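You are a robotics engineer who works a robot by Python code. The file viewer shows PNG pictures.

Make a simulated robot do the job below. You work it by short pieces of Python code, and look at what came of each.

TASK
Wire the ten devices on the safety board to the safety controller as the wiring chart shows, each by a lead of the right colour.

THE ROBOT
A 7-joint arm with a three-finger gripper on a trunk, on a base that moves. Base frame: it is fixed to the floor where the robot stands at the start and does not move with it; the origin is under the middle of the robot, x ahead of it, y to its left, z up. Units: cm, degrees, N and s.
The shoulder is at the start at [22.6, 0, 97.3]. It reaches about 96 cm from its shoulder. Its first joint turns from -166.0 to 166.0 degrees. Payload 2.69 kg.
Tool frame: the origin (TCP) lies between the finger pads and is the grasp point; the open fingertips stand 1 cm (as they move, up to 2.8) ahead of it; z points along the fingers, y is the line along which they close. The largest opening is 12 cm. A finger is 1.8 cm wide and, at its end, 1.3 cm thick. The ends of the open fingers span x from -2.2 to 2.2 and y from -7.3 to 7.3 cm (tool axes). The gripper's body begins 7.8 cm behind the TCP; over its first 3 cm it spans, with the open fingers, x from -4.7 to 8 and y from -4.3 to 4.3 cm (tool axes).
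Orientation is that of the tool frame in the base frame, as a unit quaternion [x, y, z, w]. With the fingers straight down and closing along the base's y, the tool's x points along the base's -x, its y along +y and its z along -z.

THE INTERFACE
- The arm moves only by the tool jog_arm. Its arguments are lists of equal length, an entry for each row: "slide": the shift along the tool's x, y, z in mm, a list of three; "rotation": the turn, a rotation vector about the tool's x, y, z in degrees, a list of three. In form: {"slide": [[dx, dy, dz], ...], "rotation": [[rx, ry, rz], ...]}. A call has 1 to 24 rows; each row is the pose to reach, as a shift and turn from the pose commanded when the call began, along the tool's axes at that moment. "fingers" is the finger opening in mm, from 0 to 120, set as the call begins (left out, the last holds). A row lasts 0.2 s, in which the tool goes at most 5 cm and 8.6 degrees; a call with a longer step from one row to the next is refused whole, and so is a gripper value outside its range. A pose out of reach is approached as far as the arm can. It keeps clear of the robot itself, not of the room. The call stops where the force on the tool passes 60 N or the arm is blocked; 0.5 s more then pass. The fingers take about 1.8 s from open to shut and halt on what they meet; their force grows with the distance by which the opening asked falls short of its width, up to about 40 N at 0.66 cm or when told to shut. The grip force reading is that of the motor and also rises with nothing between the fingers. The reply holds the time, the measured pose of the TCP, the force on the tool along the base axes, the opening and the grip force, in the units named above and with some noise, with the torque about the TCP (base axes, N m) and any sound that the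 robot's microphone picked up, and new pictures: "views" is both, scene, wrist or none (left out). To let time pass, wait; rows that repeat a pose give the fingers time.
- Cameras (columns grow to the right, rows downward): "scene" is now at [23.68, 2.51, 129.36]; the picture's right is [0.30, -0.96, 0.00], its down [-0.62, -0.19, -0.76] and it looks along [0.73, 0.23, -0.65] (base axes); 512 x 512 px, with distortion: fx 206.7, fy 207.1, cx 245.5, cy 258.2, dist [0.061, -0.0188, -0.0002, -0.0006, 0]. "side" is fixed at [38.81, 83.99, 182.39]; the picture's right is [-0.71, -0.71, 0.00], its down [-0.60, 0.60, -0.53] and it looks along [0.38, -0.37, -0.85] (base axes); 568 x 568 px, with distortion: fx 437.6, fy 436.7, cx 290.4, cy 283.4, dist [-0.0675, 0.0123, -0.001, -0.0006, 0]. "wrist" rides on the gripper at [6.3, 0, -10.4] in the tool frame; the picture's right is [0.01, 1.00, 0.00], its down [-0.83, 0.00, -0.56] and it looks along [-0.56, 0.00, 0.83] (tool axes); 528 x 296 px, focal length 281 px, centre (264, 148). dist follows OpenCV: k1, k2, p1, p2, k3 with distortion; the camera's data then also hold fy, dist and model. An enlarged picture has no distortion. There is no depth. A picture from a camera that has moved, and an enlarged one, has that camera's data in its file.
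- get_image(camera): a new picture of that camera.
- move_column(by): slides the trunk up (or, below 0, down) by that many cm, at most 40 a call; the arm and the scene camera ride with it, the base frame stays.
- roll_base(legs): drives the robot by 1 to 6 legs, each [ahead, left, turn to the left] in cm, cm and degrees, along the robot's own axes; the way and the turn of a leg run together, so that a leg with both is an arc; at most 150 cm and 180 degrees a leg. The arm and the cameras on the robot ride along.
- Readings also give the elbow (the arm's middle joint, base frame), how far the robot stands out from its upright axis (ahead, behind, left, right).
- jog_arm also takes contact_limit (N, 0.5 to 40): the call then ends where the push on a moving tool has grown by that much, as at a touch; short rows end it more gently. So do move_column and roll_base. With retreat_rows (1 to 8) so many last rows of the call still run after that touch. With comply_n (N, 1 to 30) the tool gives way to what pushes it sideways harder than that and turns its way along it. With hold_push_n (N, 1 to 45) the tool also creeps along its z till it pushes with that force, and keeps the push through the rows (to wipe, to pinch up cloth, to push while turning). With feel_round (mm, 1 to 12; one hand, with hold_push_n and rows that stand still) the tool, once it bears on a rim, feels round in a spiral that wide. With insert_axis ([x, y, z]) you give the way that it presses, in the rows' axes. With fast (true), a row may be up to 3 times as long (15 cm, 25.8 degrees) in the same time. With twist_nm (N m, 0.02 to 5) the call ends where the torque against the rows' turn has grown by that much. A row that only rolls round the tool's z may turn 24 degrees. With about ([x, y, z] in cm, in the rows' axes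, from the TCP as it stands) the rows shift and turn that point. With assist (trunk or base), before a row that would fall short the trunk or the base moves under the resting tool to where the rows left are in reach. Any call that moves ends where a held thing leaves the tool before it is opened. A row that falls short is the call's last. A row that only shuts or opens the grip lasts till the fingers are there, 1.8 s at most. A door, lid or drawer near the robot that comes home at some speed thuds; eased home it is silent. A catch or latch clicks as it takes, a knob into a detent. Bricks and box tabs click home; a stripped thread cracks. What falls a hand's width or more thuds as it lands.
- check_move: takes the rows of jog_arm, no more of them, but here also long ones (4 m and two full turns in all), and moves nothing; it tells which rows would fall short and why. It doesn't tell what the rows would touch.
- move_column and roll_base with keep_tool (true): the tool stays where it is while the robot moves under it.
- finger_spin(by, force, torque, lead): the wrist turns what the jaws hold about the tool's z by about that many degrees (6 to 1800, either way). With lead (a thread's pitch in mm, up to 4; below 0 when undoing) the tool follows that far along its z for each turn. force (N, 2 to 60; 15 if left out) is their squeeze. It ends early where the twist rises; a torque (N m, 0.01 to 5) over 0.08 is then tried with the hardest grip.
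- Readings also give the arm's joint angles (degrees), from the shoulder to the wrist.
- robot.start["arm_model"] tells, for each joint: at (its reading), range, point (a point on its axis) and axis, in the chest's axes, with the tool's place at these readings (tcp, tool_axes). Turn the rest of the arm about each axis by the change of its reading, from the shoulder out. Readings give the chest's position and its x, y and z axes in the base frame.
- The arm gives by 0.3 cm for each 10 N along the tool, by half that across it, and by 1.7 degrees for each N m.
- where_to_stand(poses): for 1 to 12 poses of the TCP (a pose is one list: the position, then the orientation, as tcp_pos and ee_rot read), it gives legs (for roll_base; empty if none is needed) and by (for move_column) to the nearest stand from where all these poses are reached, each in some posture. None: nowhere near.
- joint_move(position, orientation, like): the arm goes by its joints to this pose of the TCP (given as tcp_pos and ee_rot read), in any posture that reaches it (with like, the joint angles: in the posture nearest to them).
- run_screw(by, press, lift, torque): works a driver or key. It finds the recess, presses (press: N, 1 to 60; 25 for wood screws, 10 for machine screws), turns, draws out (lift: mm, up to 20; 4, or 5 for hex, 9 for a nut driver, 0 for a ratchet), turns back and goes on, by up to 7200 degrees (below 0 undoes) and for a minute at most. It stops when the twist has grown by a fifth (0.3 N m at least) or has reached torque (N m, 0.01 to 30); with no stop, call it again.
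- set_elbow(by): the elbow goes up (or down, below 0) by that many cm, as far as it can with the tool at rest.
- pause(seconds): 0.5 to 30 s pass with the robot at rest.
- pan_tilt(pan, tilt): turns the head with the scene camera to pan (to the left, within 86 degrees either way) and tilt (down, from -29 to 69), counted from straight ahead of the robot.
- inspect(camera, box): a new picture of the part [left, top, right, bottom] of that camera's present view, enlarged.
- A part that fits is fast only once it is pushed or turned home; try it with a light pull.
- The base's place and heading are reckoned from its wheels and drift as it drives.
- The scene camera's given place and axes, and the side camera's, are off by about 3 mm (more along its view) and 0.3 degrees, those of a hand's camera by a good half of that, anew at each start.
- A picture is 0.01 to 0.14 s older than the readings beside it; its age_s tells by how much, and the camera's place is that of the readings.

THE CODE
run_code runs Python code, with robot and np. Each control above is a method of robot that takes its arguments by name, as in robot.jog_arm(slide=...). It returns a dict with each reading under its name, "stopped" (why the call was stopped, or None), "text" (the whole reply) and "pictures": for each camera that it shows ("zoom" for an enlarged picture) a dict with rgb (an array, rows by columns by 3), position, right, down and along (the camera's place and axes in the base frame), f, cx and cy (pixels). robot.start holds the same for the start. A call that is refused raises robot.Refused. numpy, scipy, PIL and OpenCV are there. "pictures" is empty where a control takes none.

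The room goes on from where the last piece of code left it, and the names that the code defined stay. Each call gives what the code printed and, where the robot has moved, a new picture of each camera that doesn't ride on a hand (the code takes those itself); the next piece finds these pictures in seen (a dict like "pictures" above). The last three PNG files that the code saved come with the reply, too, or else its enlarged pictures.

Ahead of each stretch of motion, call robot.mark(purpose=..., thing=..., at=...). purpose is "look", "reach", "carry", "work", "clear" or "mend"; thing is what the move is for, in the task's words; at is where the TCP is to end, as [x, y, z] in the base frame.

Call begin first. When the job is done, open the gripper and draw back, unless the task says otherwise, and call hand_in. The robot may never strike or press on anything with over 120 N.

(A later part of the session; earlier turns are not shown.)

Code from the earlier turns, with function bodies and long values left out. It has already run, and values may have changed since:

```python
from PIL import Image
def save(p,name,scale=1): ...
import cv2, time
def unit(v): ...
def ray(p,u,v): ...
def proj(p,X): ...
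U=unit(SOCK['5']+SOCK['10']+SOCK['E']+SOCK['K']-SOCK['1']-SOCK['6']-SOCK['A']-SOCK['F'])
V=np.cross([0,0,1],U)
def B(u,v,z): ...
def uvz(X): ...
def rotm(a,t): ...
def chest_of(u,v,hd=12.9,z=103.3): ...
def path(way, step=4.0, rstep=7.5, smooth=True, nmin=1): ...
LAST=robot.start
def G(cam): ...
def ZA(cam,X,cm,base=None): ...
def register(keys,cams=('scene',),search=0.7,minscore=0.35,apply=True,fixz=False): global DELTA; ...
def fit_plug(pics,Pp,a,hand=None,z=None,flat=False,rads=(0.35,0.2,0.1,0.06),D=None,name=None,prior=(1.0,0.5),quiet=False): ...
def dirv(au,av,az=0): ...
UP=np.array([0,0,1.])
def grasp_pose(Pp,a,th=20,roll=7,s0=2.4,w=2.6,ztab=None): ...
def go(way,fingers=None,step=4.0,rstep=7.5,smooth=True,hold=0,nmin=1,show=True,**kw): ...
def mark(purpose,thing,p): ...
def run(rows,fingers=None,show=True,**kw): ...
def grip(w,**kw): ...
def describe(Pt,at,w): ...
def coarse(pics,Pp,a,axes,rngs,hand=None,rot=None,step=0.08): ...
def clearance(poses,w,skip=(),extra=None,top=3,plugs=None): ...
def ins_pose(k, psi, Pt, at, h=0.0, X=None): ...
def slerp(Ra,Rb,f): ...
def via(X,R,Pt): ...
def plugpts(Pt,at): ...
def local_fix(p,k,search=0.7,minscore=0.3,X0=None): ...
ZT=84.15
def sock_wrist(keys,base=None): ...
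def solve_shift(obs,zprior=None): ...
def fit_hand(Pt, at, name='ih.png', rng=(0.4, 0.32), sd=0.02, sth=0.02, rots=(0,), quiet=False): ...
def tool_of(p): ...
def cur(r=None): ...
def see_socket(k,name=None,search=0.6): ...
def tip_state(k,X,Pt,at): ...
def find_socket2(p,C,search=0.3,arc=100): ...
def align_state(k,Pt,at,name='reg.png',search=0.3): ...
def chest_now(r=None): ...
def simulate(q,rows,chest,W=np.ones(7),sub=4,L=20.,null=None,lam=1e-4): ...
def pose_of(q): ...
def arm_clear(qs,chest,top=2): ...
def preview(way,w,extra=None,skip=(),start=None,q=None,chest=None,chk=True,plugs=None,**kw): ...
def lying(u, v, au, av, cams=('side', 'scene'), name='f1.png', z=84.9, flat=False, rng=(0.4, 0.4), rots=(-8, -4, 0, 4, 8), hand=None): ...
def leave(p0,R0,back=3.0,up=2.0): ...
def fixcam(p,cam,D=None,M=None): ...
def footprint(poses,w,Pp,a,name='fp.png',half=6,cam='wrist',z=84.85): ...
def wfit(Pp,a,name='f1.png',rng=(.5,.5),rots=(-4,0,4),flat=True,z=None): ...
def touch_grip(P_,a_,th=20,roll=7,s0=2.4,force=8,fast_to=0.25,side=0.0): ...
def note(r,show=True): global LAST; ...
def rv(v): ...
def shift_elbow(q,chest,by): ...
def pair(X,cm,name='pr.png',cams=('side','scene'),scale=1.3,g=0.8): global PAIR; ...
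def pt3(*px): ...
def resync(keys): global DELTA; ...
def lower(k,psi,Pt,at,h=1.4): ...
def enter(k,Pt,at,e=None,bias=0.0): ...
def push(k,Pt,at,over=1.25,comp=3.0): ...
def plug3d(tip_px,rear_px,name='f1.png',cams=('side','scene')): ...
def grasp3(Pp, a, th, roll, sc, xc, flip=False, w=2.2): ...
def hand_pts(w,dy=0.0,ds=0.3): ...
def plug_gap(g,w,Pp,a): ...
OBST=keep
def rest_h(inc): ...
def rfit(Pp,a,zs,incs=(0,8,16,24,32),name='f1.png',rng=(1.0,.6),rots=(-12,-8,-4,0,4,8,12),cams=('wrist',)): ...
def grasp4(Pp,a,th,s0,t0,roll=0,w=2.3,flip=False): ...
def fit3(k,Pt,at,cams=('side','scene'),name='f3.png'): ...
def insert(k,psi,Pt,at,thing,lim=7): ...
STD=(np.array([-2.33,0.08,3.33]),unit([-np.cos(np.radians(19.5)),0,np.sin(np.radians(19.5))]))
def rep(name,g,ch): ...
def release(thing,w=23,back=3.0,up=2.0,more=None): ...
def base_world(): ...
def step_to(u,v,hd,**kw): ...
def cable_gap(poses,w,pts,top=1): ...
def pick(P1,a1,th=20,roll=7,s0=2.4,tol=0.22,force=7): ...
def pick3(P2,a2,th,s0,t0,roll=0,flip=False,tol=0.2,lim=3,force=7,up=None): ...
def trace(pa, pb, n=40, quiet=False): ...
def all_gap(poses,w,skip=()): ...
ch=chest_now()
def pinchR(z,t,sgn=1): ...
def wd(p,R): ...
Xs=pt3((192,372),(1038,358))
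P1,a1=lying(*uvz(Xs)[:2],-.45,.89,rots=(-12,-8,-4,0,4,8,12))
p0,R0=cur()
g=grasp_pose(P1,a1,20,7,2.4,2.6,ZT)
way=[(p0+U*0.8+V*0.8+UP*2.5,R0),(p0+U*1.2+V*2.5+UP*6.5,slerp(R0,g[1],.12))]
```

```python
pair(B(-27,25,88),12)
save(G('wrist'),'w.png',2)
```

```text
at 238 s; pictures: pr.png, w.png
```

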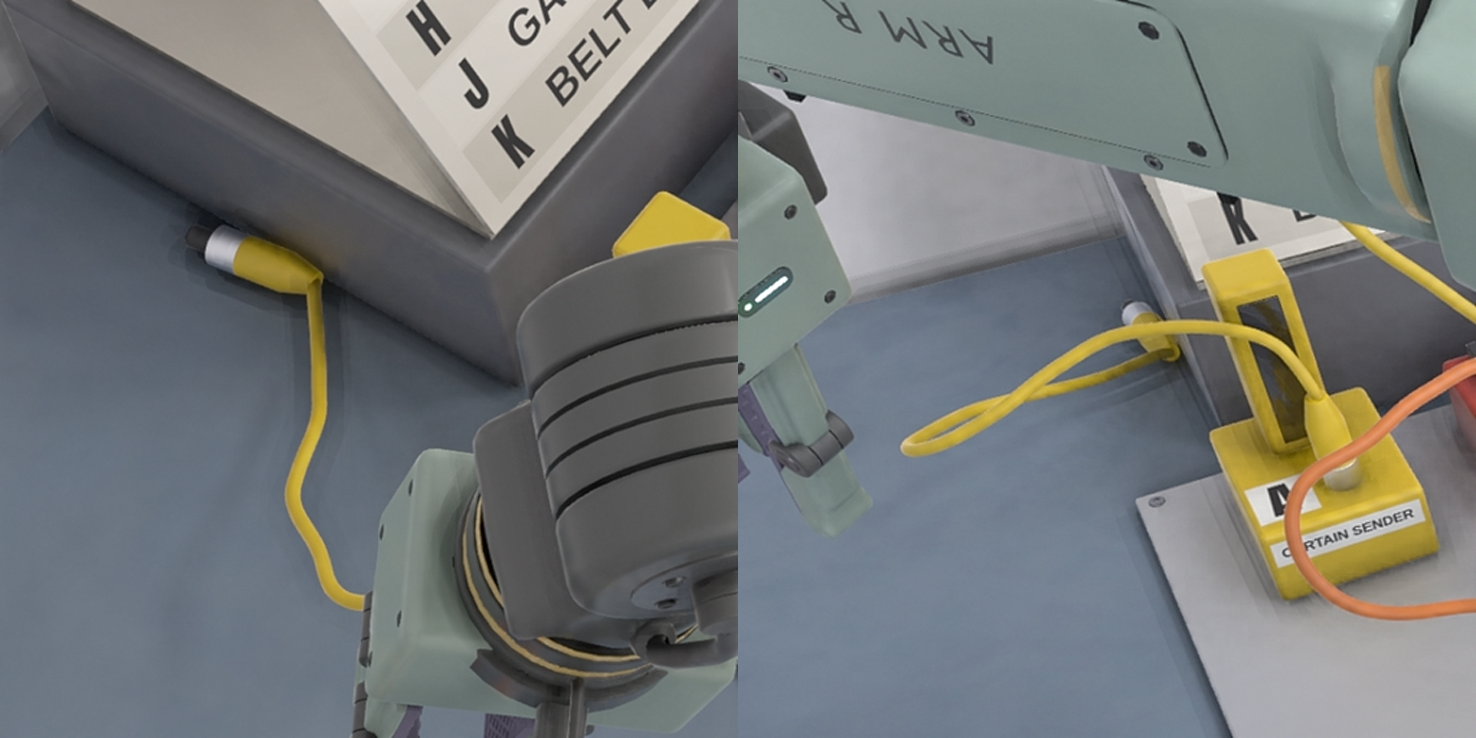

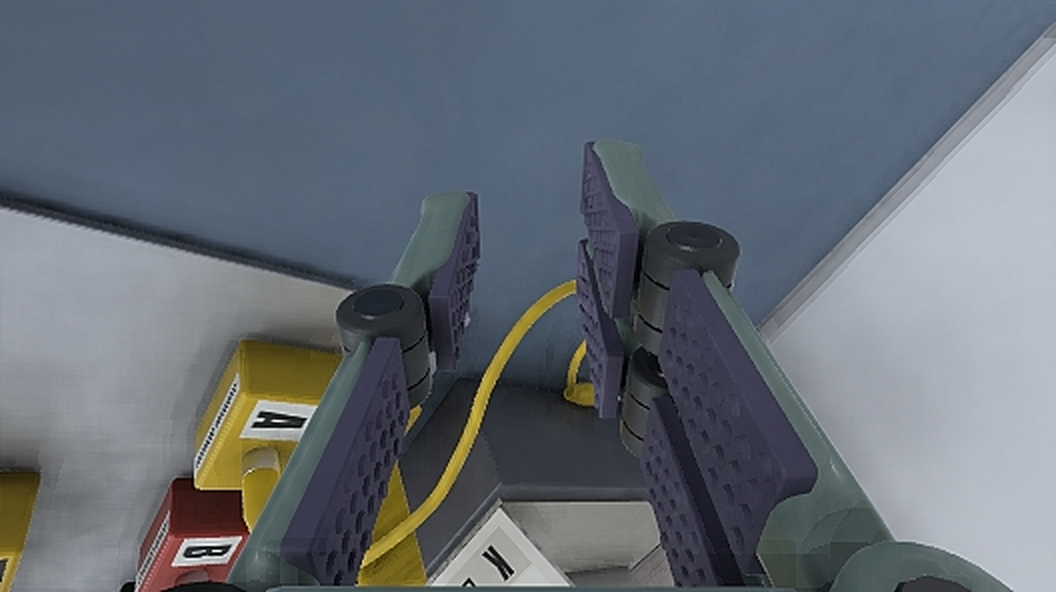

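```python
Yb=trace([(315,283),(318,340),(320,410),(300,470),(292,500),(320,560),(335,595),(365,602)],[(1172,355),(1120,375),(1050,388),(960,412),(915,435),(908,447),(935,447),(965,432)],n=20)
print([tuple(uvz(y).round(1).tolist()) for y in Yb])
Xs=pt3((212,241),(1130,310))
P1,a1=lying(*uvz(Xs)[:2],-.1,1,rots=(-12,-8,-4,0,4,8,12))
# wall: bottom and top edges
pt3((515,383),(1222,428)); pt3((485,268),(1183,290))
```

```text
len 18.0 [(-24, 31, 85), (-27, 28, 86), (-29, 26, 88), (-32, 24, 89), (-34, 21, 90)]
[(-24.3, 30.6, 84.8), (-24.9, 29.9, 85.1), (-25.6, 29.3, 85.4), (-26.2, 28.7, 85.7), (-26.8, 28.0, 86.1), (-27.4, 27.4, 86.5), (-28.0, 26.8, 86.9), (-28.6, 26.2, 87.3), (-29.3, 25.6, 87.7), (-30.0, 25.2, 88.0), (-30.9, 24.8, 88.3), (-31.7, 24.4, 88.6), (-32.4, 23.9, 88.8), (-33.0, 23.2, 89.2), (-33.4, 22.4, 89.6), (-33.8, 21.6, 89.9), (-34.2, 20.9, 90.2), (-34.7, 20.2, 90.1), (-34.1, 20.3, 89.4), (-33.6, 19.7, 89.8)]
[-24.89  34.56  85.4 ] [0.04, 0.04]
plug [-24.68  34.65  84.91] dir [-0.14  0.99 -0.01] [(95, 0.01), (84, 0.034)]
[-23.71  22.09  85.66] [0.19, 0.19]
[-23.23  22.51  92.  ] [0.26, 0.26]
at 238 s; pictures: f1.png
```

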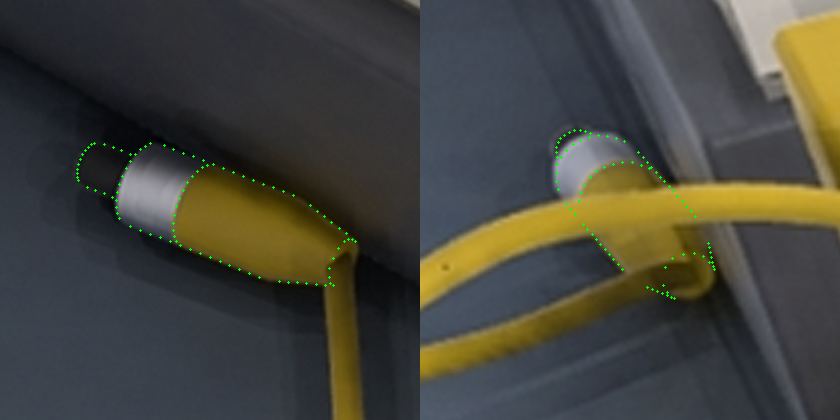

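```python
print(ch[0],uvz(ch[0]), base_world())
def hdir(d): return dirv(np.cos(np.radians(d)),np.sin(np.radians(d)))
for (u,v,hd) in [(-35,-63,-2),(-30,-62,-2),(-26,-62,-2),(-28,-62,-15),(-22,-62,-2),(-28,-58,-20)]:
    c=chest_of(u,v,hd,ch[0][2]); s_=c[0]+c[1]@[10,0,0]; print('stand',u,v,hd,'shoulder',uvz(s_).round(0))
    rep('  pick',grasp_pose(B(-31,36,84.9),hdir(105),20,7,2.4,2.6,ZT),c)
    rep('  ins30',ins_pose('3',30,*STD),c)
```

```text
[  8.35  45.67 102.24] [-31.88 -63.1  102.24] [np.float64(-4.223546615198716), np.float64(46.153702991428695), np.float64(-2.231777186492442)]
stand -35 -63 -2 shoulder [-29. -41. 102.]
  pick | + [30, 80, 90, 100, 110, 120] [  15   91  -78   54  -93   79 -170] | - [30] [130] [ 16 100 -96  54 106 -70   9]
  ins30 | + [50, 60, 70, 80, 90, 100] [101  97 -98 110 -16  37 -80] | - [50] [100] [101  97 -98 110 164 -37 100]
stand -30 -62 -2 shoulder [-24. -40. 102.]
  pick | + [50, 60, 70, 80, 90, 100, 110, 120, 130] [  14   95  -87   59  -86   74 -164] | - [30] [130] [ 14 100 -96  59 103 -69  16]
  ins30 | + [50, 60, 70, 80, 90, 100] [104  97 -98 120 -19  30 -76] | - [50] [100] [104  97 -98 120 161 -30 104]
stand -26 -62 -2 shoulder [-20. -40. 102.]
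  pick | + [50, 60, 70, 80, 90, 100, 110, 120, 130] [  10   95  -87   58  -87   74 -160] | - [30] [130] [ 10 100 -96  58 102 -69  19]
  ins30 | + [50, 60, 70, 80, 90] [ 103  106 -102  127    2   23  -94] | - [50] [90] [105  97 -98 127 157 -24 108]
stand -28 -62 -15 shoulder [-17. -42. 102.]
  pick | + [50, 60, 70, 80, 90, 100, 110, 120, 130, 140] [ -11   91  -78   49  -96   78 -163] | - [30] [140] [-10  95 -88  49  93 -74  17]
  ins30 | + [50, 60, 70, 80, 90] [  86  106 -102  129    3   17  -93] | - [50] [90] [ 88  97 -97 129 151 -19 115]
stand -22 -62 -2 shoulder [-16. -40. 102.]
  pick | + [40, 50, 60, 70, 80, 90, 100, 110, 120, 130] [   6   95  -87   56  -88   74 -158] | - [30] [130] [  5 100 -96  56 101 -70  22]
  ins30 | + [60, 70, 80, 90] [104  98 -97 133 -30  19 -64] | - [60] [90] [104  98 -97 133 150 -19 116]
stand -28 -58 -20 shoulder [-16. -39. 102.]
  pick | + [40, 50, 60, 70, 80, 90, 100, 110, 120, 130] [ -11   95  -87   60  -89   74 -155] | - [30] [130] [-11 100 -96  60 100 -69  25]
  ins30 | + [60, 70, 80, 90] [ 88  98 -97 134 -30  19 -64] | - [60] [90] [ 88  98 -97 134 150 -19 116]
at 238 s; pictures: none, as the robot has not moved
```

```python
hp,hR=cur()
mark('reach','free plug of the yellow lead of device A',hp+U*5+V*13)
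step_to(-30,-62,-3)
register(['E','4','5','9','10','J','K','8','H','F','7','3'],search=1.0,fixz=True)
print(uvz(cur()[0]))
```

```text
leg [14.1 -1.4 -0.8]
t 239.8 stop  | tcp [-31.48  24.65  96.73] Fuv [-0.17  0.14 -0.2 ] grip 2.58 0.0  
   q [ 22. 106. -84.  83. -89.  79. -75.] elb [ -6. -11. 112.] []
   base [-30.13 -62.19] -2.7
scene E [-0.07  0.15  0.  ] 0.5
scene 4 [-0.62  0.32  0.  ] 0.0
scene 5 [-1.28  0.24  0.  ] 0.11
scene 9 [-0.22 -0.72  0.  ] 0.13
scene 10 [-0.05  0.08  0.  ] 0.53
scene J [-0.06  0.13  0.  ] 0.61
scene K [-0.08  0.13  0.  ] 0.62
scene 8 [0.37 0.83 0.  ] 0.28
scene H [-0.22 -0.54  0.  ] 0.12
scene F [-0.08  0.13  0.  ] 0.93
scene 7 [0.59 0.98 0.  ] 0.12
scene 3 [-0.59  0.2   0.  ] 0.0
DELTA [ 0.3   0.94  0.14 -0.45] rms 0.3 5
[-31.28  24.73  96.76]
at 240 s; pictures: scene, side, reg.png
```

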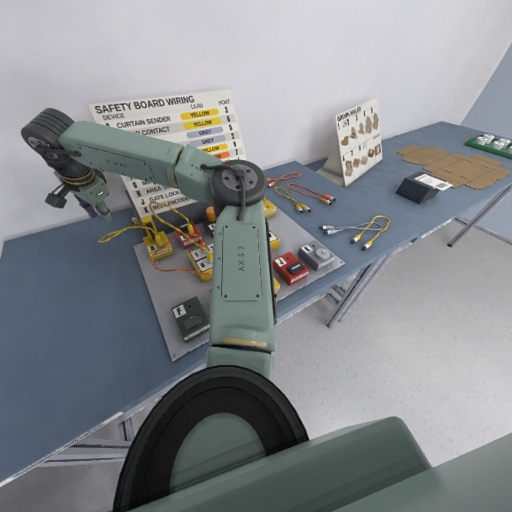

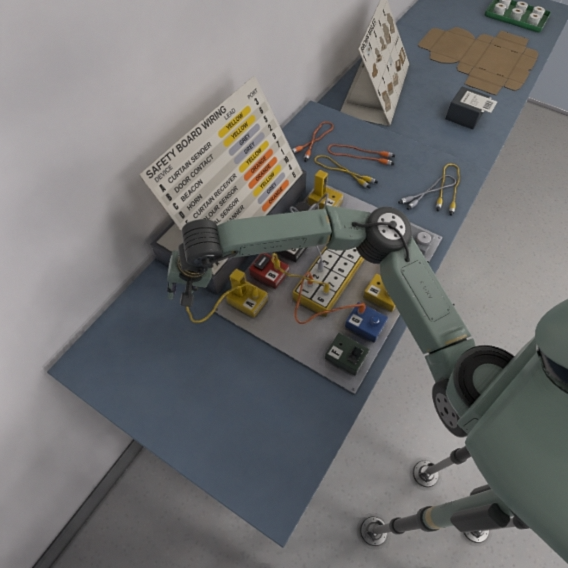

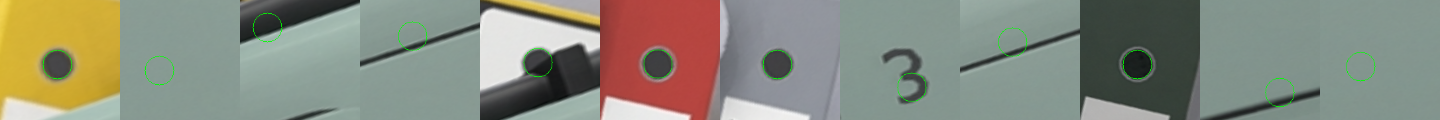

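```python
OBST['chartbase']=('b',(-23.65,22,84),(22,45,92.1)); OBST['chart']=('b',(-22.3,23,90),(21,45,130))
ch=chest_now()
def slide_pose(u,v,d,w=3.0,h=0.3,th=20,roll=7):
    a=hdir(d); p,R=grasp_pose(B(u,v,84.9)+a*2.4,a,th,roll,2.4,w,ZT); return p+UP*h,R
for (u,v,d) in [(-28.2,26.6,50),(-28.6,26.2,50),(-28.6,26.2,58),(-29,25.8,50),(-31.5,28,70),(-31,32,85)]:
    g=slide_pose(u,v,d); print(u,v,d,clearance([g,(g[0]+UP*3,g[1]),(g[0]+UP*6,g[1])],3.0,top=4),uvz(g[0]))
g1=slide_pose(-28.7,26.1,52)
w=G('wrist'); im=cv2.resize(w['rgb'].astype(np.uint8),None,fx=2,fy=2,interpolation=cv2.INTER_CUBIC)
for j,X in enumerate(Yb[:17]):
    uv=proj(w,X); cv2.circle(im,tuple(np.round(np.array(uv)*2).astype(int).tolist()),3,(0,255,0),-1)
Image.fromarray(im).save('w.png')
print((g1[1].T@(Yb[:17]-g1[0]).T).T.round(1))
```

```text
-28.2 26.6 50 [('table', 0.27), ('chartbase', 1.76), ('chart', 2.53), ('board', 3.42)] [-28.57  25.69  87.66]
-28.6 26.2 50 [('table', 0.27), ('chartbase', 2.16), ('board', 3.04), ('chart', 3.05)] [-28.97  25.29  87.66]
-28.6 26.2 58 [('table', 0.27), ('chartbase', 1.77), ('chart', 2.31), ('board', 3.25)] [-28.84  25.25  87.66]
-29 25.8 50 [('table', 0.27), ('chartbase', 2.56), ('board', 2.67), ('chart', 3.59)] [-29.37  24.89  87.66]
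-31.5 28 70 [('table', 0.27), ('chartbase', 3.96), ('chart', 4.36), ('board', 5.35)] [-31.54  27.02  87.66]
-31 32 85 [('table', 0.27), ('chart', 1.87), ('chartbase', 2.75), ('fA', 7.07)] [-30.78  31.04  87.66]
[[-5.8 -0.8  5. ]
 [-5.  -0.6  4.5]
 [-4.3 -0.5  3.9]
 [-3.6 -0.3  3.3]
 [-2.9 -0.2  2.7]
 [-2.2 -0.   2.1]
 [-1.5  0.1  1.4]
 [-0.9  0.3  0.7]
 [-0.2  0.5  0.1]
 [ 0.5  0.8 -0.5]
 [ 1.2  1.3 -1. ]
 [ 1.9  1.7 -1.4]
 [ 2.6  2.  -1.9]
 [ 3.3  2.  -2.6]
 [ 4.   2.  -3.2]
 [ 4.7  1.8 -3.9]
 [ 5.4  1.7 -4.5]]
at 240 s; pictures: w.png
```

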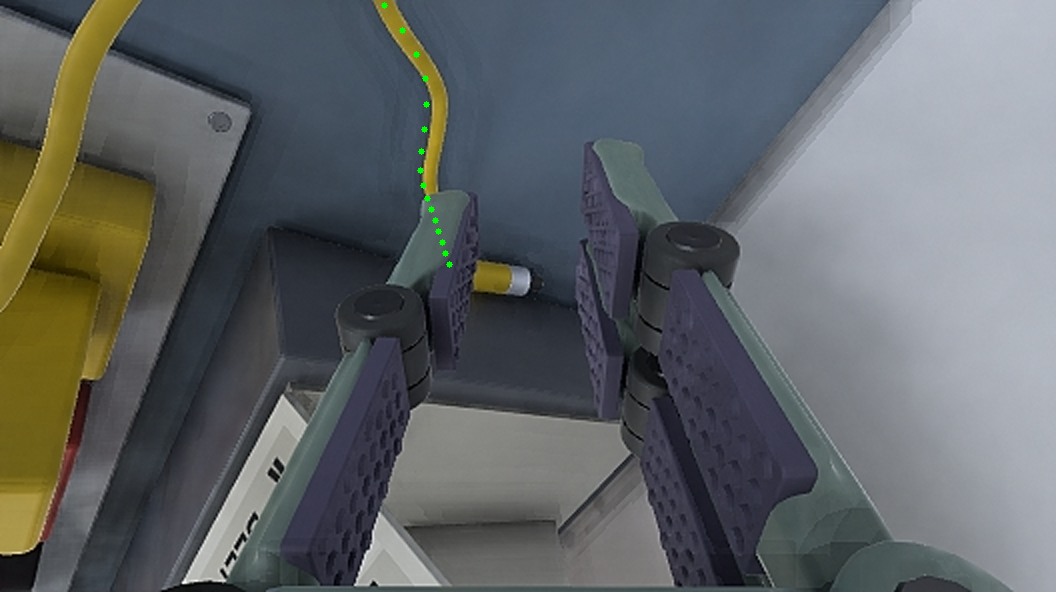

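```python
g1=slide_pose(-28.0,27.6,46)
print((g1[1].T@(Yb[2:14]-g1[0]).T).T.round(1).tolist())
way=[(g1[0]+UP*4.6,g1[1]),(g1[0]+UP*2,g1[1]),g1]
preview(way,3.0)
mark('reach','free plug of the yellow lead of device A',g1[0])
r=go(way,fingers=30,step=1.5,contact_limit=4)
save(G('wrist'),'w.png',2)
```

```text
[[-2.8, -0.5, 3.4], [-2.1, -0.5, 2.8], [-1.4, -0.4, 2.1], [-0.7, -0.4, 1.5], [-0.1, -0.3, 0.8], [0.6, -0.2, 0.1], [1.3, -0.1, -0.5], [2.0, 0.1, -1.1], [2.7, 0.5, -1.6], [3.4, 0.8, -2.1], [4.2, 1.0, -2.6], [4.9, 1.0, -3.3]]
 hand [('table', 0.27), ('chartbase', 1.69), ('chart', 2.37)] arm [('chart', 4.7), ('plugG', 9.0)] 
 q end [ 15. 103. -95.  77. -96.  81. -87.] elbow [ -9.  -9. 110.] lowest [ -9.  -9. 110.] q1max 19.0 q4max 79.0 q6 81.0 84.0 maxstep 5.0 miss 0.00
4 every row is in reach
t 244.6 stop  | tcp [-28.58  26.67  87.71] Fuv [-0.75 -0.13  0.1 ] grip 2.98 0.0  
   q [ 15. 103. -95.  77. -96.  81. -87.] elb [ -9.  -9. 110.] []
   err [ 0.06  0.07 -0.08] 0.31
at 245 s; pictures: scene, side, w.png
```

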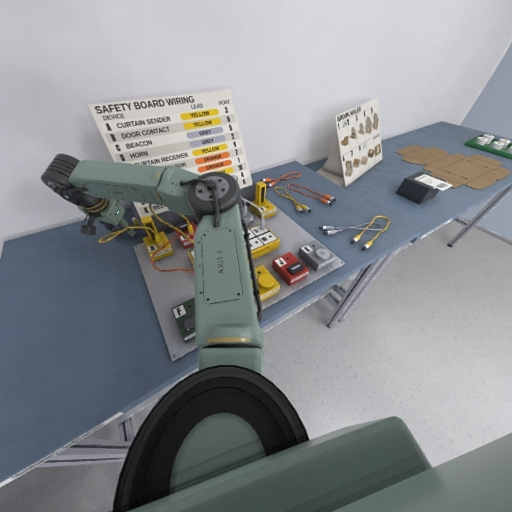

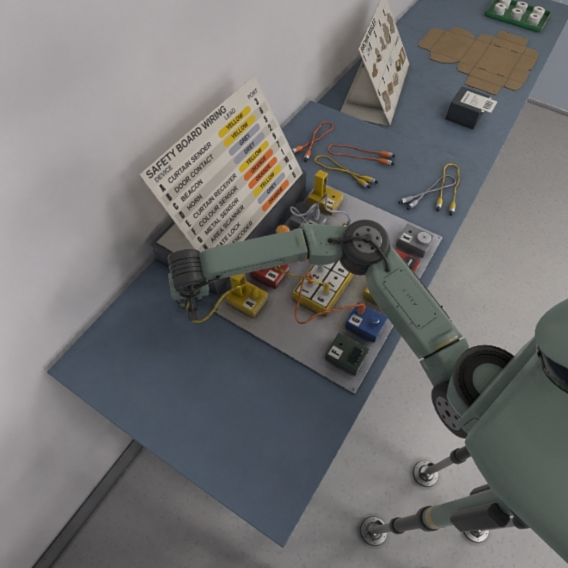

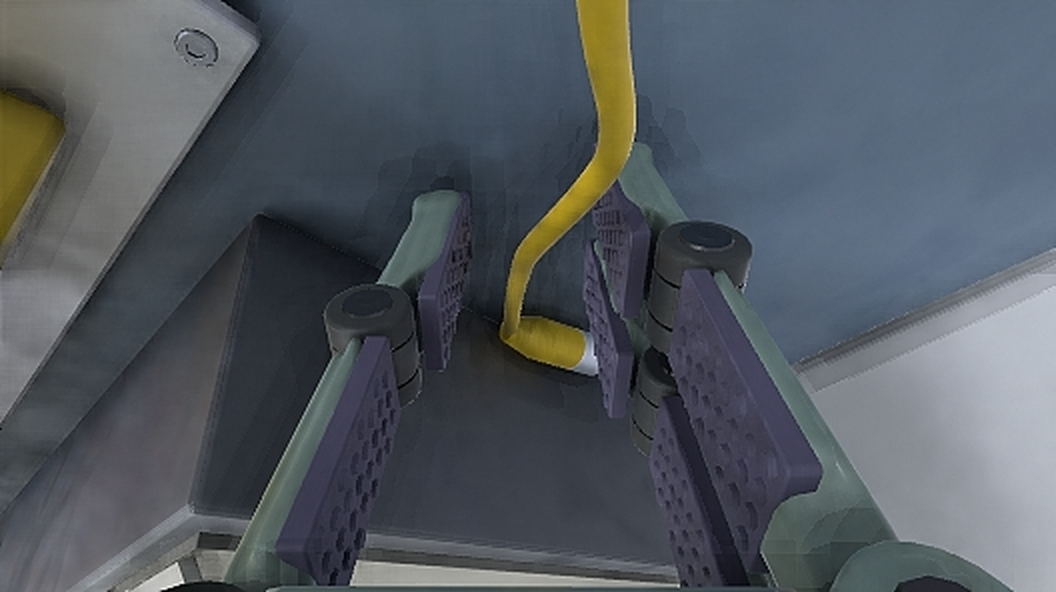

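```python
way=[slide_pose(-29.8,29.0,55),slide_pose(-31.0,31.2,68)]
preview(way,3.0)
mark('reach','free plug of the yellow lead of device A',way[-1][0])
r=go(way,step=0.8,rstep=4,contact_limit=4)
save(G('wrist'),'w.png',2)
pair(B(-29,32,86),8)
```

```text
hand [('table', 0.27), ('chartbase', 2.94), ('chart', 3.47)] arm [('chart', 3.5), ('plugG', 7.8)] 
 q end [  12.  100.  -93.   69.  -94.   76. -113.] elbow [-10.  -8. 109.] lowest [-10.  -8. 109.] q1max 14.0 q4max 75.0 q6 76.0 79.0 maxstep 10.0 miss 0.00
3 every row is in reach
t 247.0 stop  | tcp [-31.    30.31  87.77] Fuv [0.26 0.25 0.  ] grip 2.98 0.0  
   q [  12.  101.  -94.   69.  -94.   76. -114.] elb [-10.  -7. 109.] []
   err [-0.16  0.17 -0.05] 0.14
at 247 s; pictures: scene, side, w.png, pr.png
```

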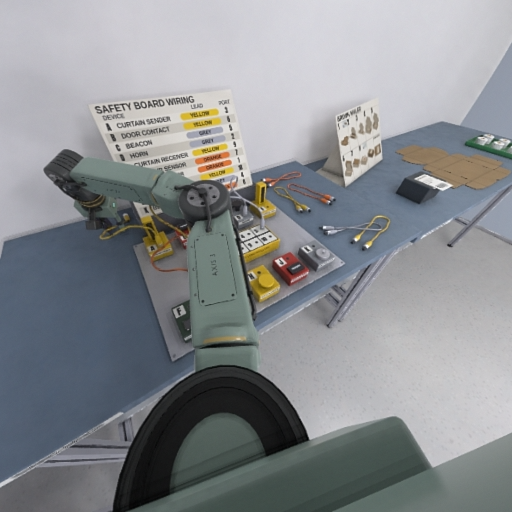

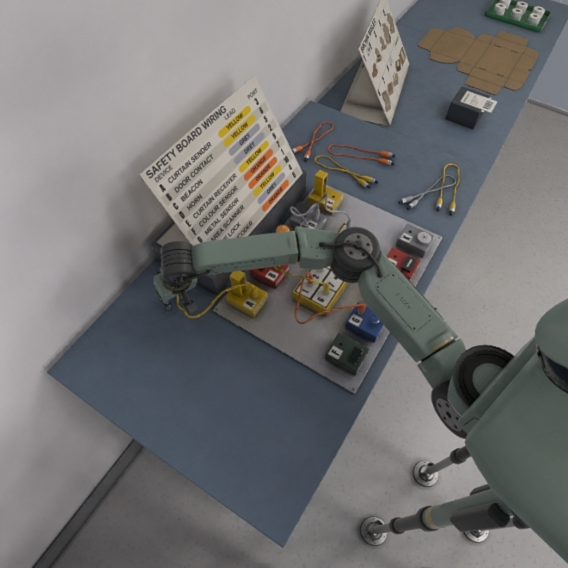

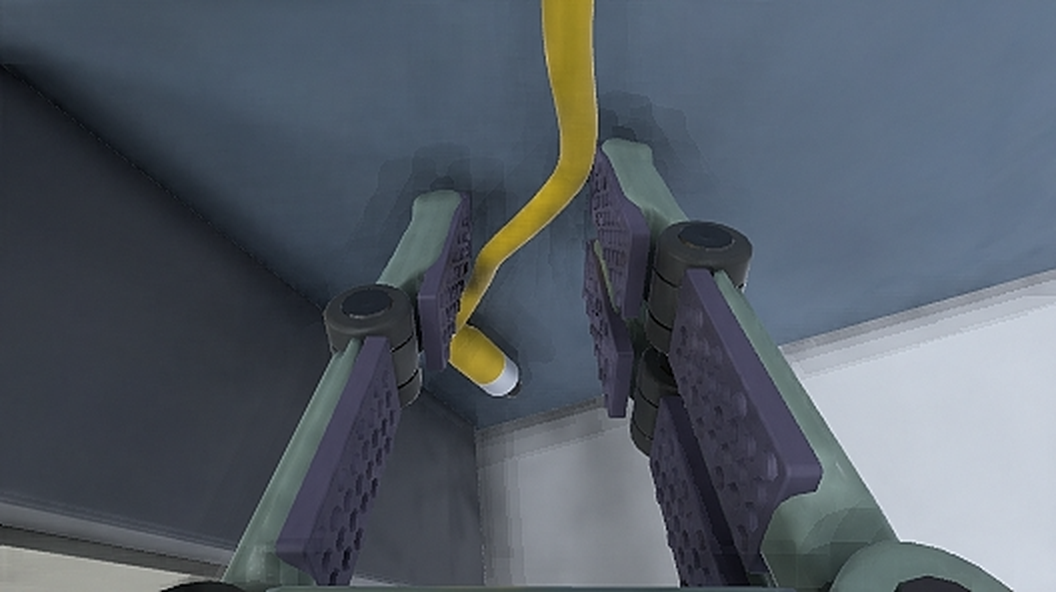

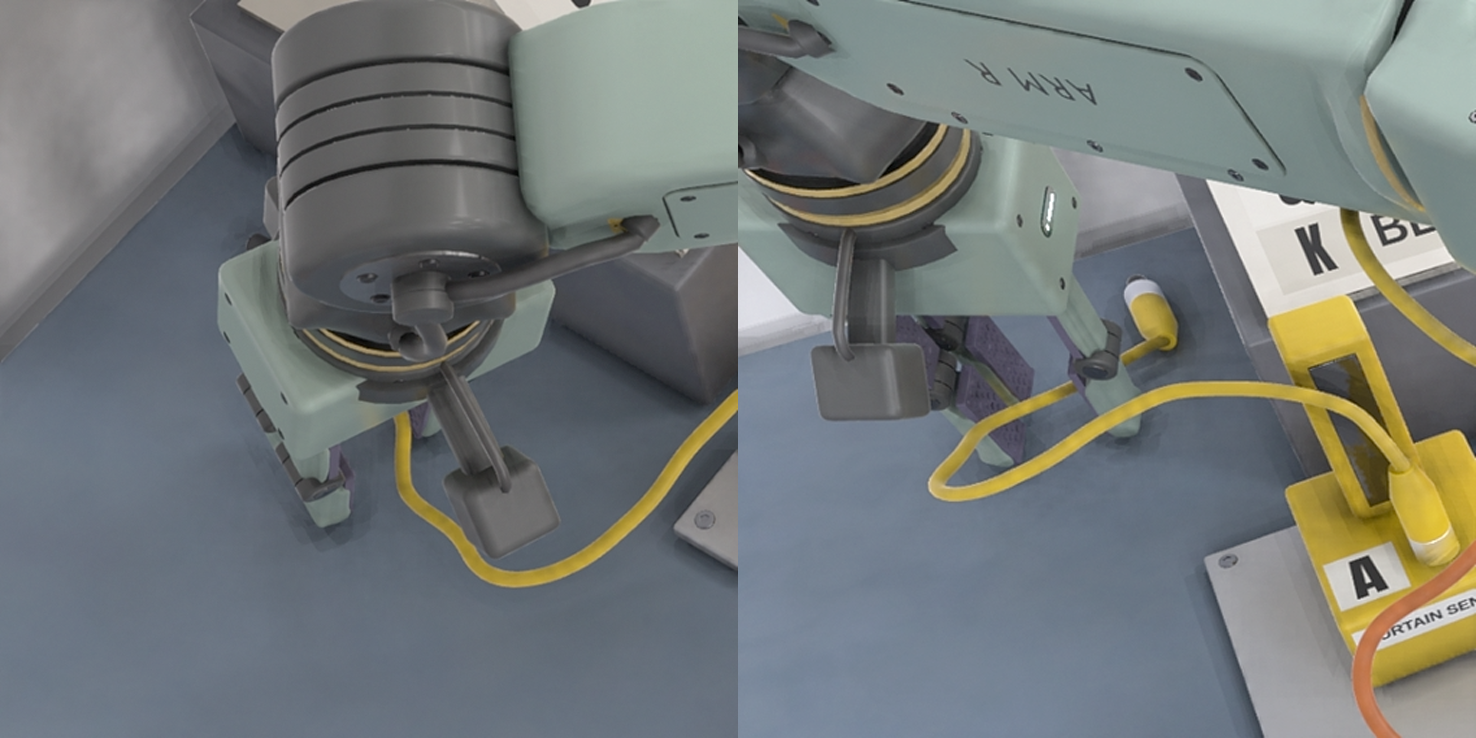

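```python
way=[slide_pose(-36.5,31.3,82),slide_pose(-41,33.3,97)]
preview(way,3.0)
mark('reach','free plug of the yellow lead of device A',way[-1][0])
r=go(way,step=1.2,rstep=4,contact_limit=4)
save(G('wrist'),'w.png',2)
pair(B(-36,30,86),14)
```

```text
hand [('table', 0.27), ('chartbase', 6.22), ('chart', 6.53)] arm [('chart', 4.9), ('plugG', 7.6)] 
 q end [   1.   97.  -90.   55.  -89.   73. -146.] elbow [-17.  -5. 107.] lowest [-17.  -5. 107.] q1max 10.0 q4max 69.0 q6 73.0 75.0 maxstep 11.0 miss 0.00
4 every row is in reach
t 251.6 stop  | tcp [-40.56  32.2   87.39] Fuv [0.91 0.81 0.4 ] grip 2.98 0.0  
   q [   1.   97.  -90.   56.  -89.   73. -146.] elb [-16.  -5. 107.] []
   err [ 0.14 -0.1   0.15] 0.3
at 252 s; pictures: scene, side, w.png, pr.png
```

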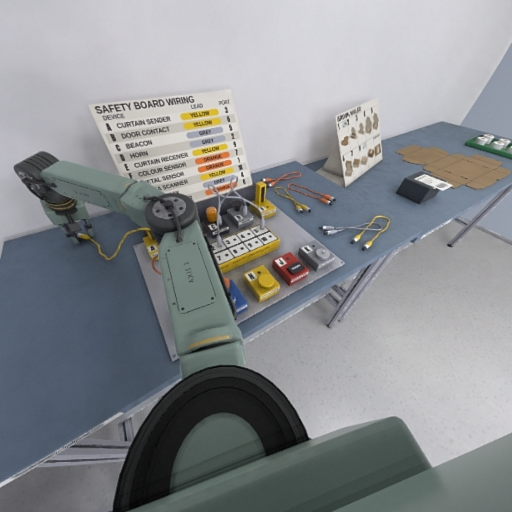

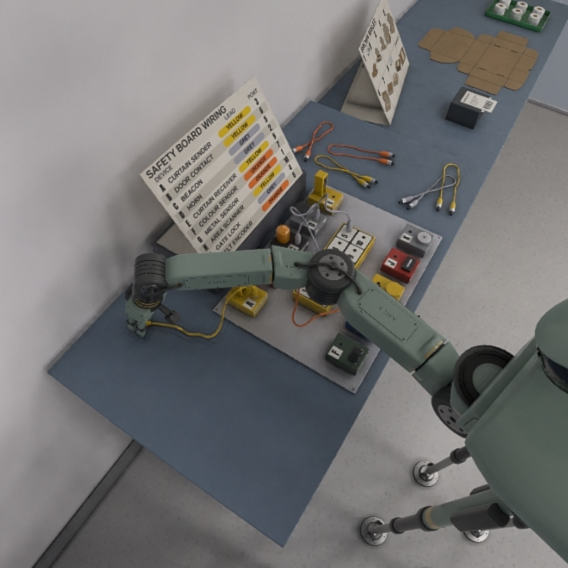

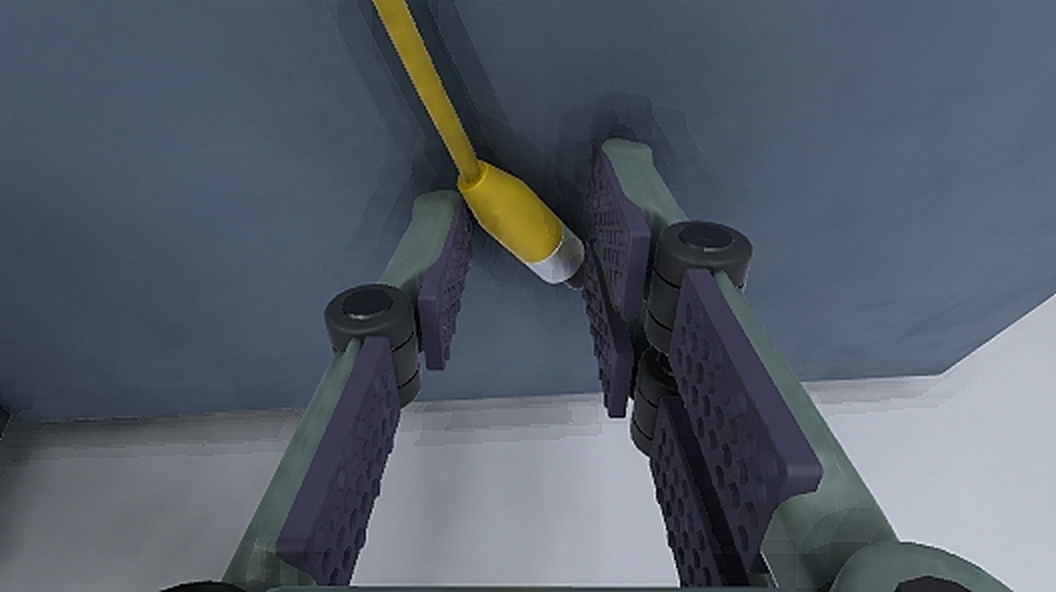

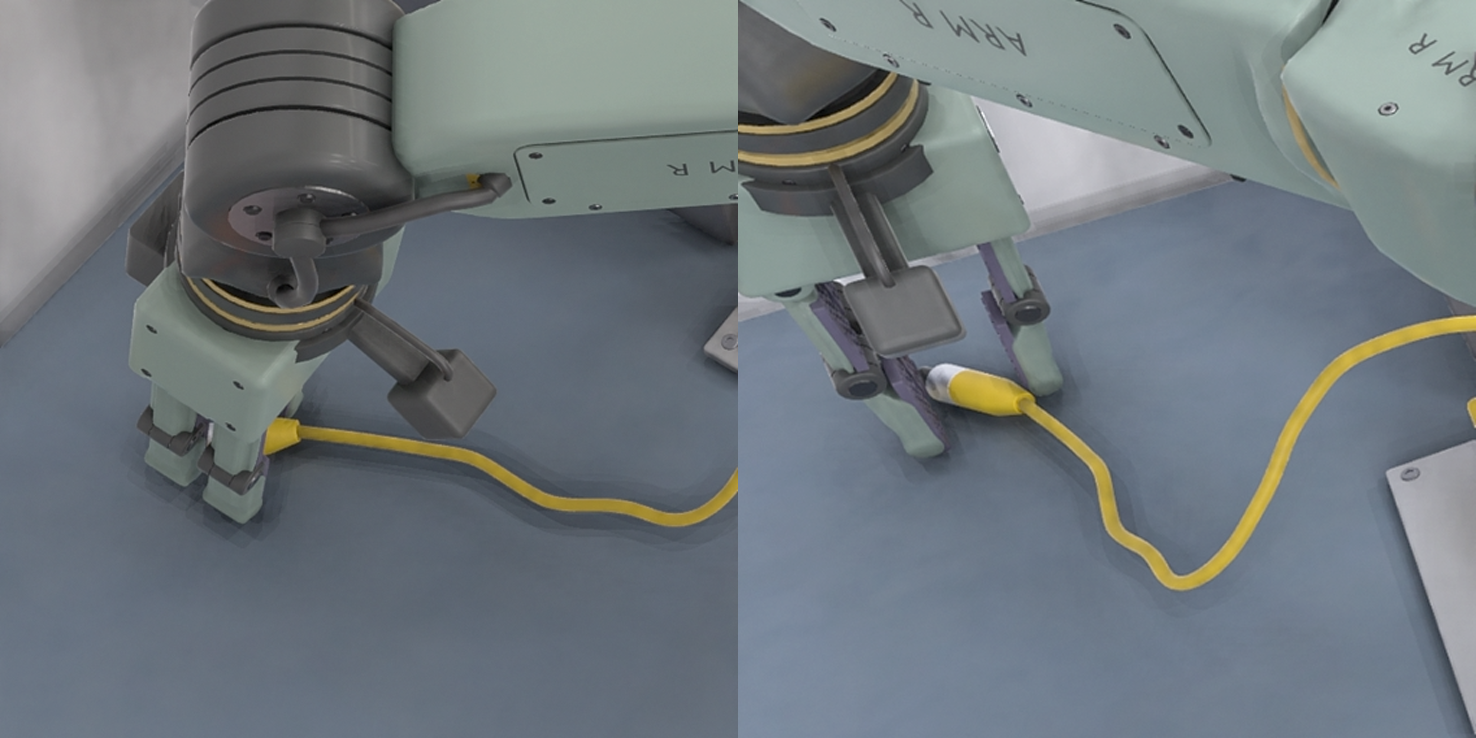

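```python
hp,hR=cur(); w=G('wrist')
def onz(p,x,y,z):
    o,d=ray(p,x,y); return o+d*(z-o[2])/d[2]
R_=onz(w,470/2,178/2,84.9); S_=onz(w,566/2,266/2,84.9); a_=unit(R_*0+S_-R_); print(uvz(R_),uvz(S_),np.linalg.norm(S_-R_))
hand=(hp,hR,3.1); P_=R_+a_*4.03
pics=[ZA(c,P_-a_*1.4,3.8) for c in ('wrist','scene')]
P_,a_=coarse(pics,P_,a_,[a_,np.cross(UP,a_)],(.5,.5),hand,(UP,(-8,-4,0,4,8)),step=0.1)
P1,a1,_=fit_plug(pics,P_,a_,hand=hand,name='f1.png',rads=(.2,.12,.08,.05,.04))
Pt,at=hR.T@(P1-hp),hR.T@a1; describe(Pt,at,3.0); print(Pt-at*4.03,Pt+at*1.04, np.degrees(np.arctan2(a1@V,a1@U)))
```

```text
[-39.4   31.75  84.9 ] [-42.29  34.98  84.9 ] 4.331939303075055
plug [-42.2   34.97  84.66] dir [-0.68  0.73  0.04] [(77, 0.028), (75, 0.021)]
in hand: shoulder [-1.66  1.04  3.73] theta 21.7 yaw 36.3 s0 2.15 t0 -0.31
[ 1.36 -1.35  2.53] [-2.44  1.65  4.04] 132.9846706297071
at 252 s; pictures: f1.png
```

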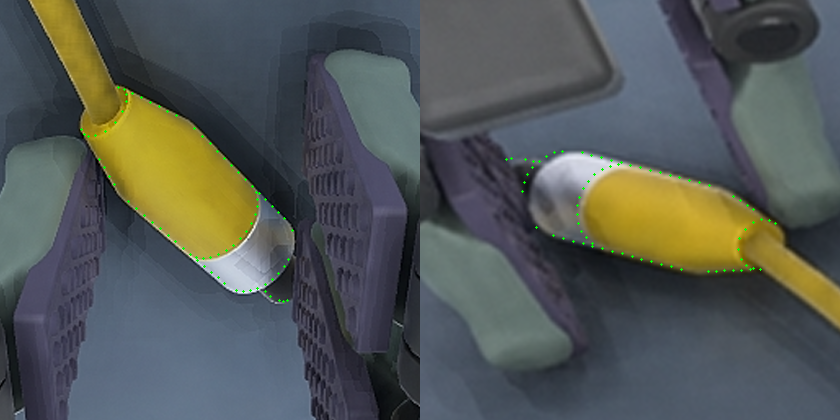

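```python
piv=hp+hR@np.array([0.9,-1.5,2.6]); Rz=rotm(UP,np.radians(19)); R1=Rz@hR; p1=piv+Rz@(hp-piv)+hdir(116)*0.3
way=[(p1,R1)]; preview(way,3.0)
rows=path([(hp,hR)]+way,step=0.5,rstep=4)+[(p1-UP*x,R1) for x in np.arange(0.08,0.7,0.08)]
r=run(rows,contact_limit=2.5)
hp,hR=cur(); P1,a1=wfit(P1,a1,rng=(.6,.6),rots=(-10,-5,0,5,10),flat=True); Pt,at=hR.T@(P1-hp),hR.T@a1; describe(Pt,at,3.0)
save(G('wrist'),'w.png',2)
```

```text
hand [('table', 0.07), ('chart', 6.88), ('chartbase', 10.0)] arm [('chart', 4.4), ('plug6', 7.1)] 
 q end [   0.   95.  -87.   51.  -85.   75. -170.] elbow [-17.  -5. 106.] lowest [-17.  -5. 106.] q1max 1.0 q4max 55.0 q6 74.0 75.0 maxstep 8.0 miss 0.00
3 every row is in reach
t 254.2 stop stopped in row 10: the force on the tool changed by as much as was ask | tcp [-40.35  32.04  87.24] Fuv [ 0.54 -0.33  1.5 ] grip 2.98 0.1  
   q [   1.   95.  -87.   52.  -85.   75. -170.] elb [-17.  -5. 106.] []
plug [-41.91  34.71  85.05] dir [-0.66  0.75  0.  ] [(92, 0.006)]
in hand: shoulder [-1.84  0.08  3.24] theta 21.6 yaw 15.0 s0 1.85 t0 0.21
at 254 s; pictures: scene, side, f1.png, w.png
```

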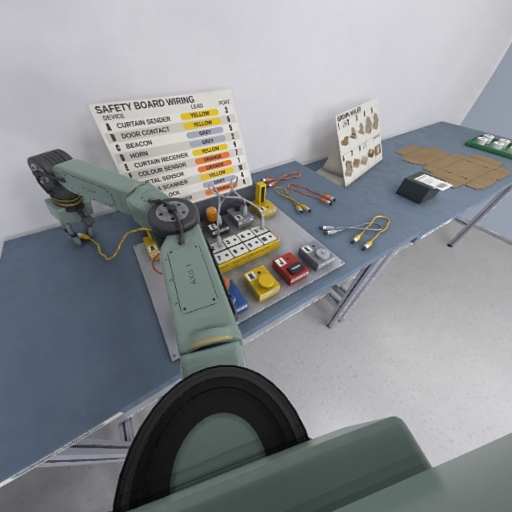

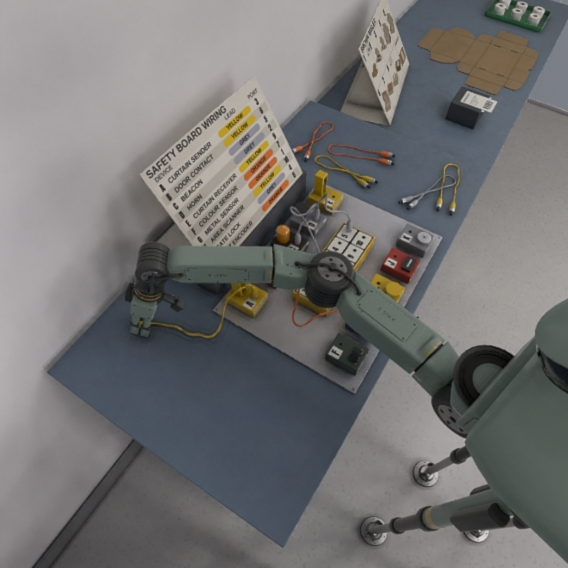

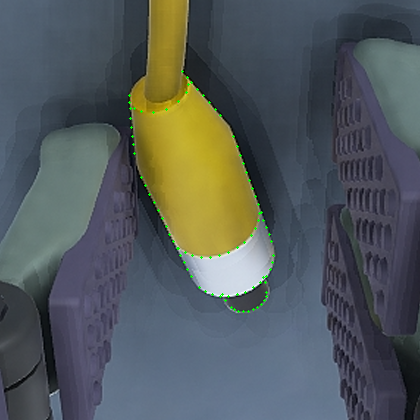

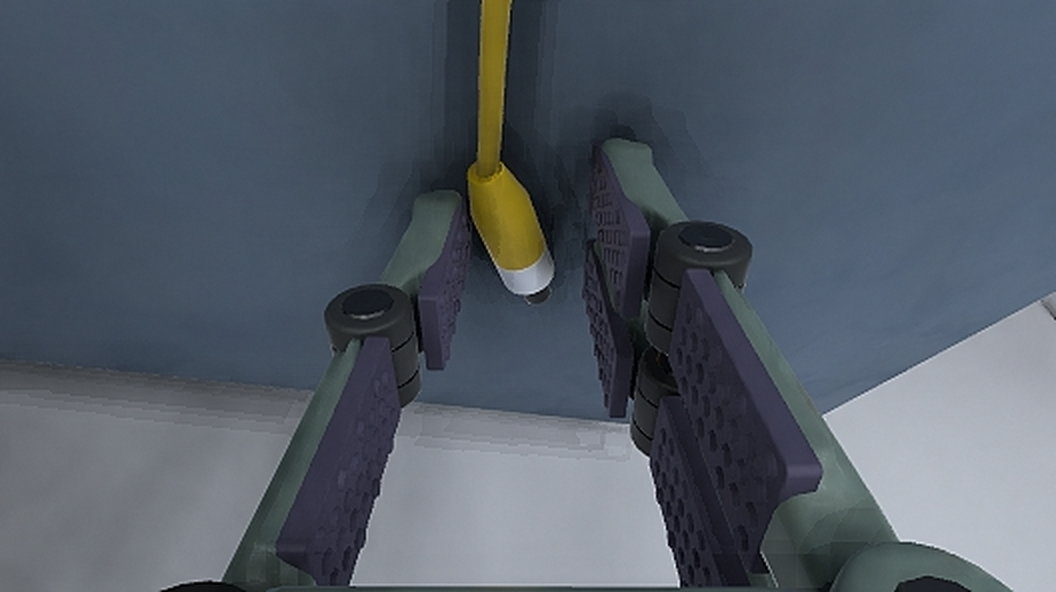

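```python
a_h=hdir(116); side=np.cross(UP,a_h)
r=run([(hp-a_h*0.6-side*0.25+UP*0.03,hR)]*2)
hp,hR=cur(); P1,a1=wfit(P1,a1,rng=(.7,.5),rots=(-10,-5,0,5,10),flat=True); Pt,at=hR.T@(P1-hp),hR.T@a1; describe(Pt,at,3.0)
```

```text
t 254.8 stop  | tcp [-39.94  31.7   87.37] Fuv [1.06 0.98 3.3 ] grip 2.98 0.1  
   q [   3.   95.  -87.   55.  -85.   75. -169.] elb [-16.  -5. 106.] []
plug [-41.96  34.66  85.04] dir [-0.66  0.75  0.  ] [(90, 0.006)]
in hand: shoulder [-2.43  0.29  3.5 ] theta 21.7 yaw 15.1 s0 2.53 t0 0.19
at 255 s; pictures: scene, side, f1.png
```

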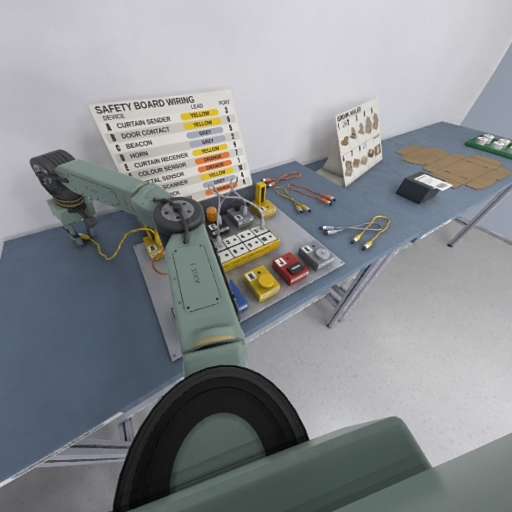

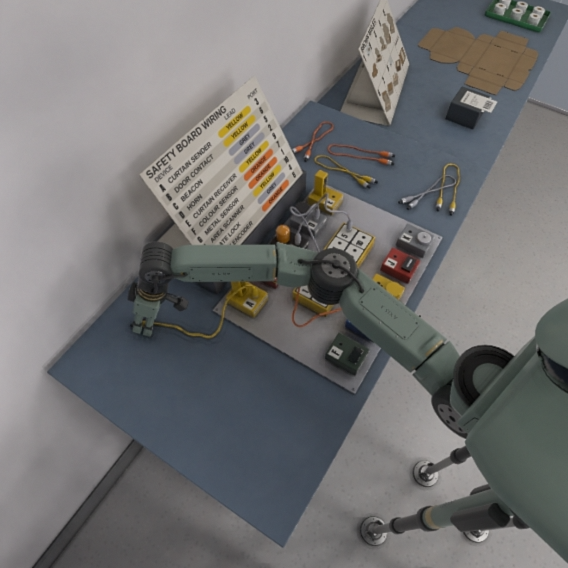

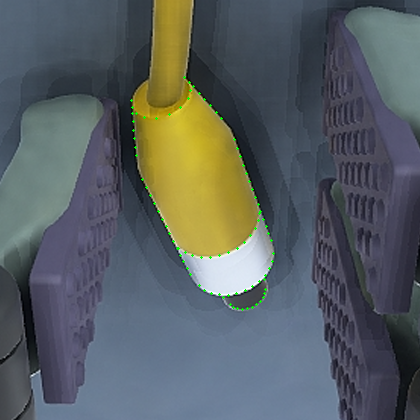

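```python
r=run([(hp+a_h*0.12+side*0.1,hR)],fingers=7)
if LAST['grip_width']>1.7: grip(7)
Pt,at=fit_hand(np.array([-2.38,.08,3.45]),unit([-.93,0,.367]),sd=0.05,rots=(-4,0,4))
save(G('wrist'),'w.png',2)
```

```text
t 255.6 stop  | tcp [-40.18  31.76  87.3 ] Fuv [-1.74 -0.82  4.  ] grip 1.55 23.0  
   q [   2.   95.  -87.   54.  -85.   74. -169.] elb [-16.  -5. 106.] []
in hand: shoulder [-2.34  0.18  3.4 ] theta 20.9 yaw 0.0 s0 2.46 t0 0.13
   n 85 med 0.016
at 256 s; pictures: scene, side, ih.png, w.png
```

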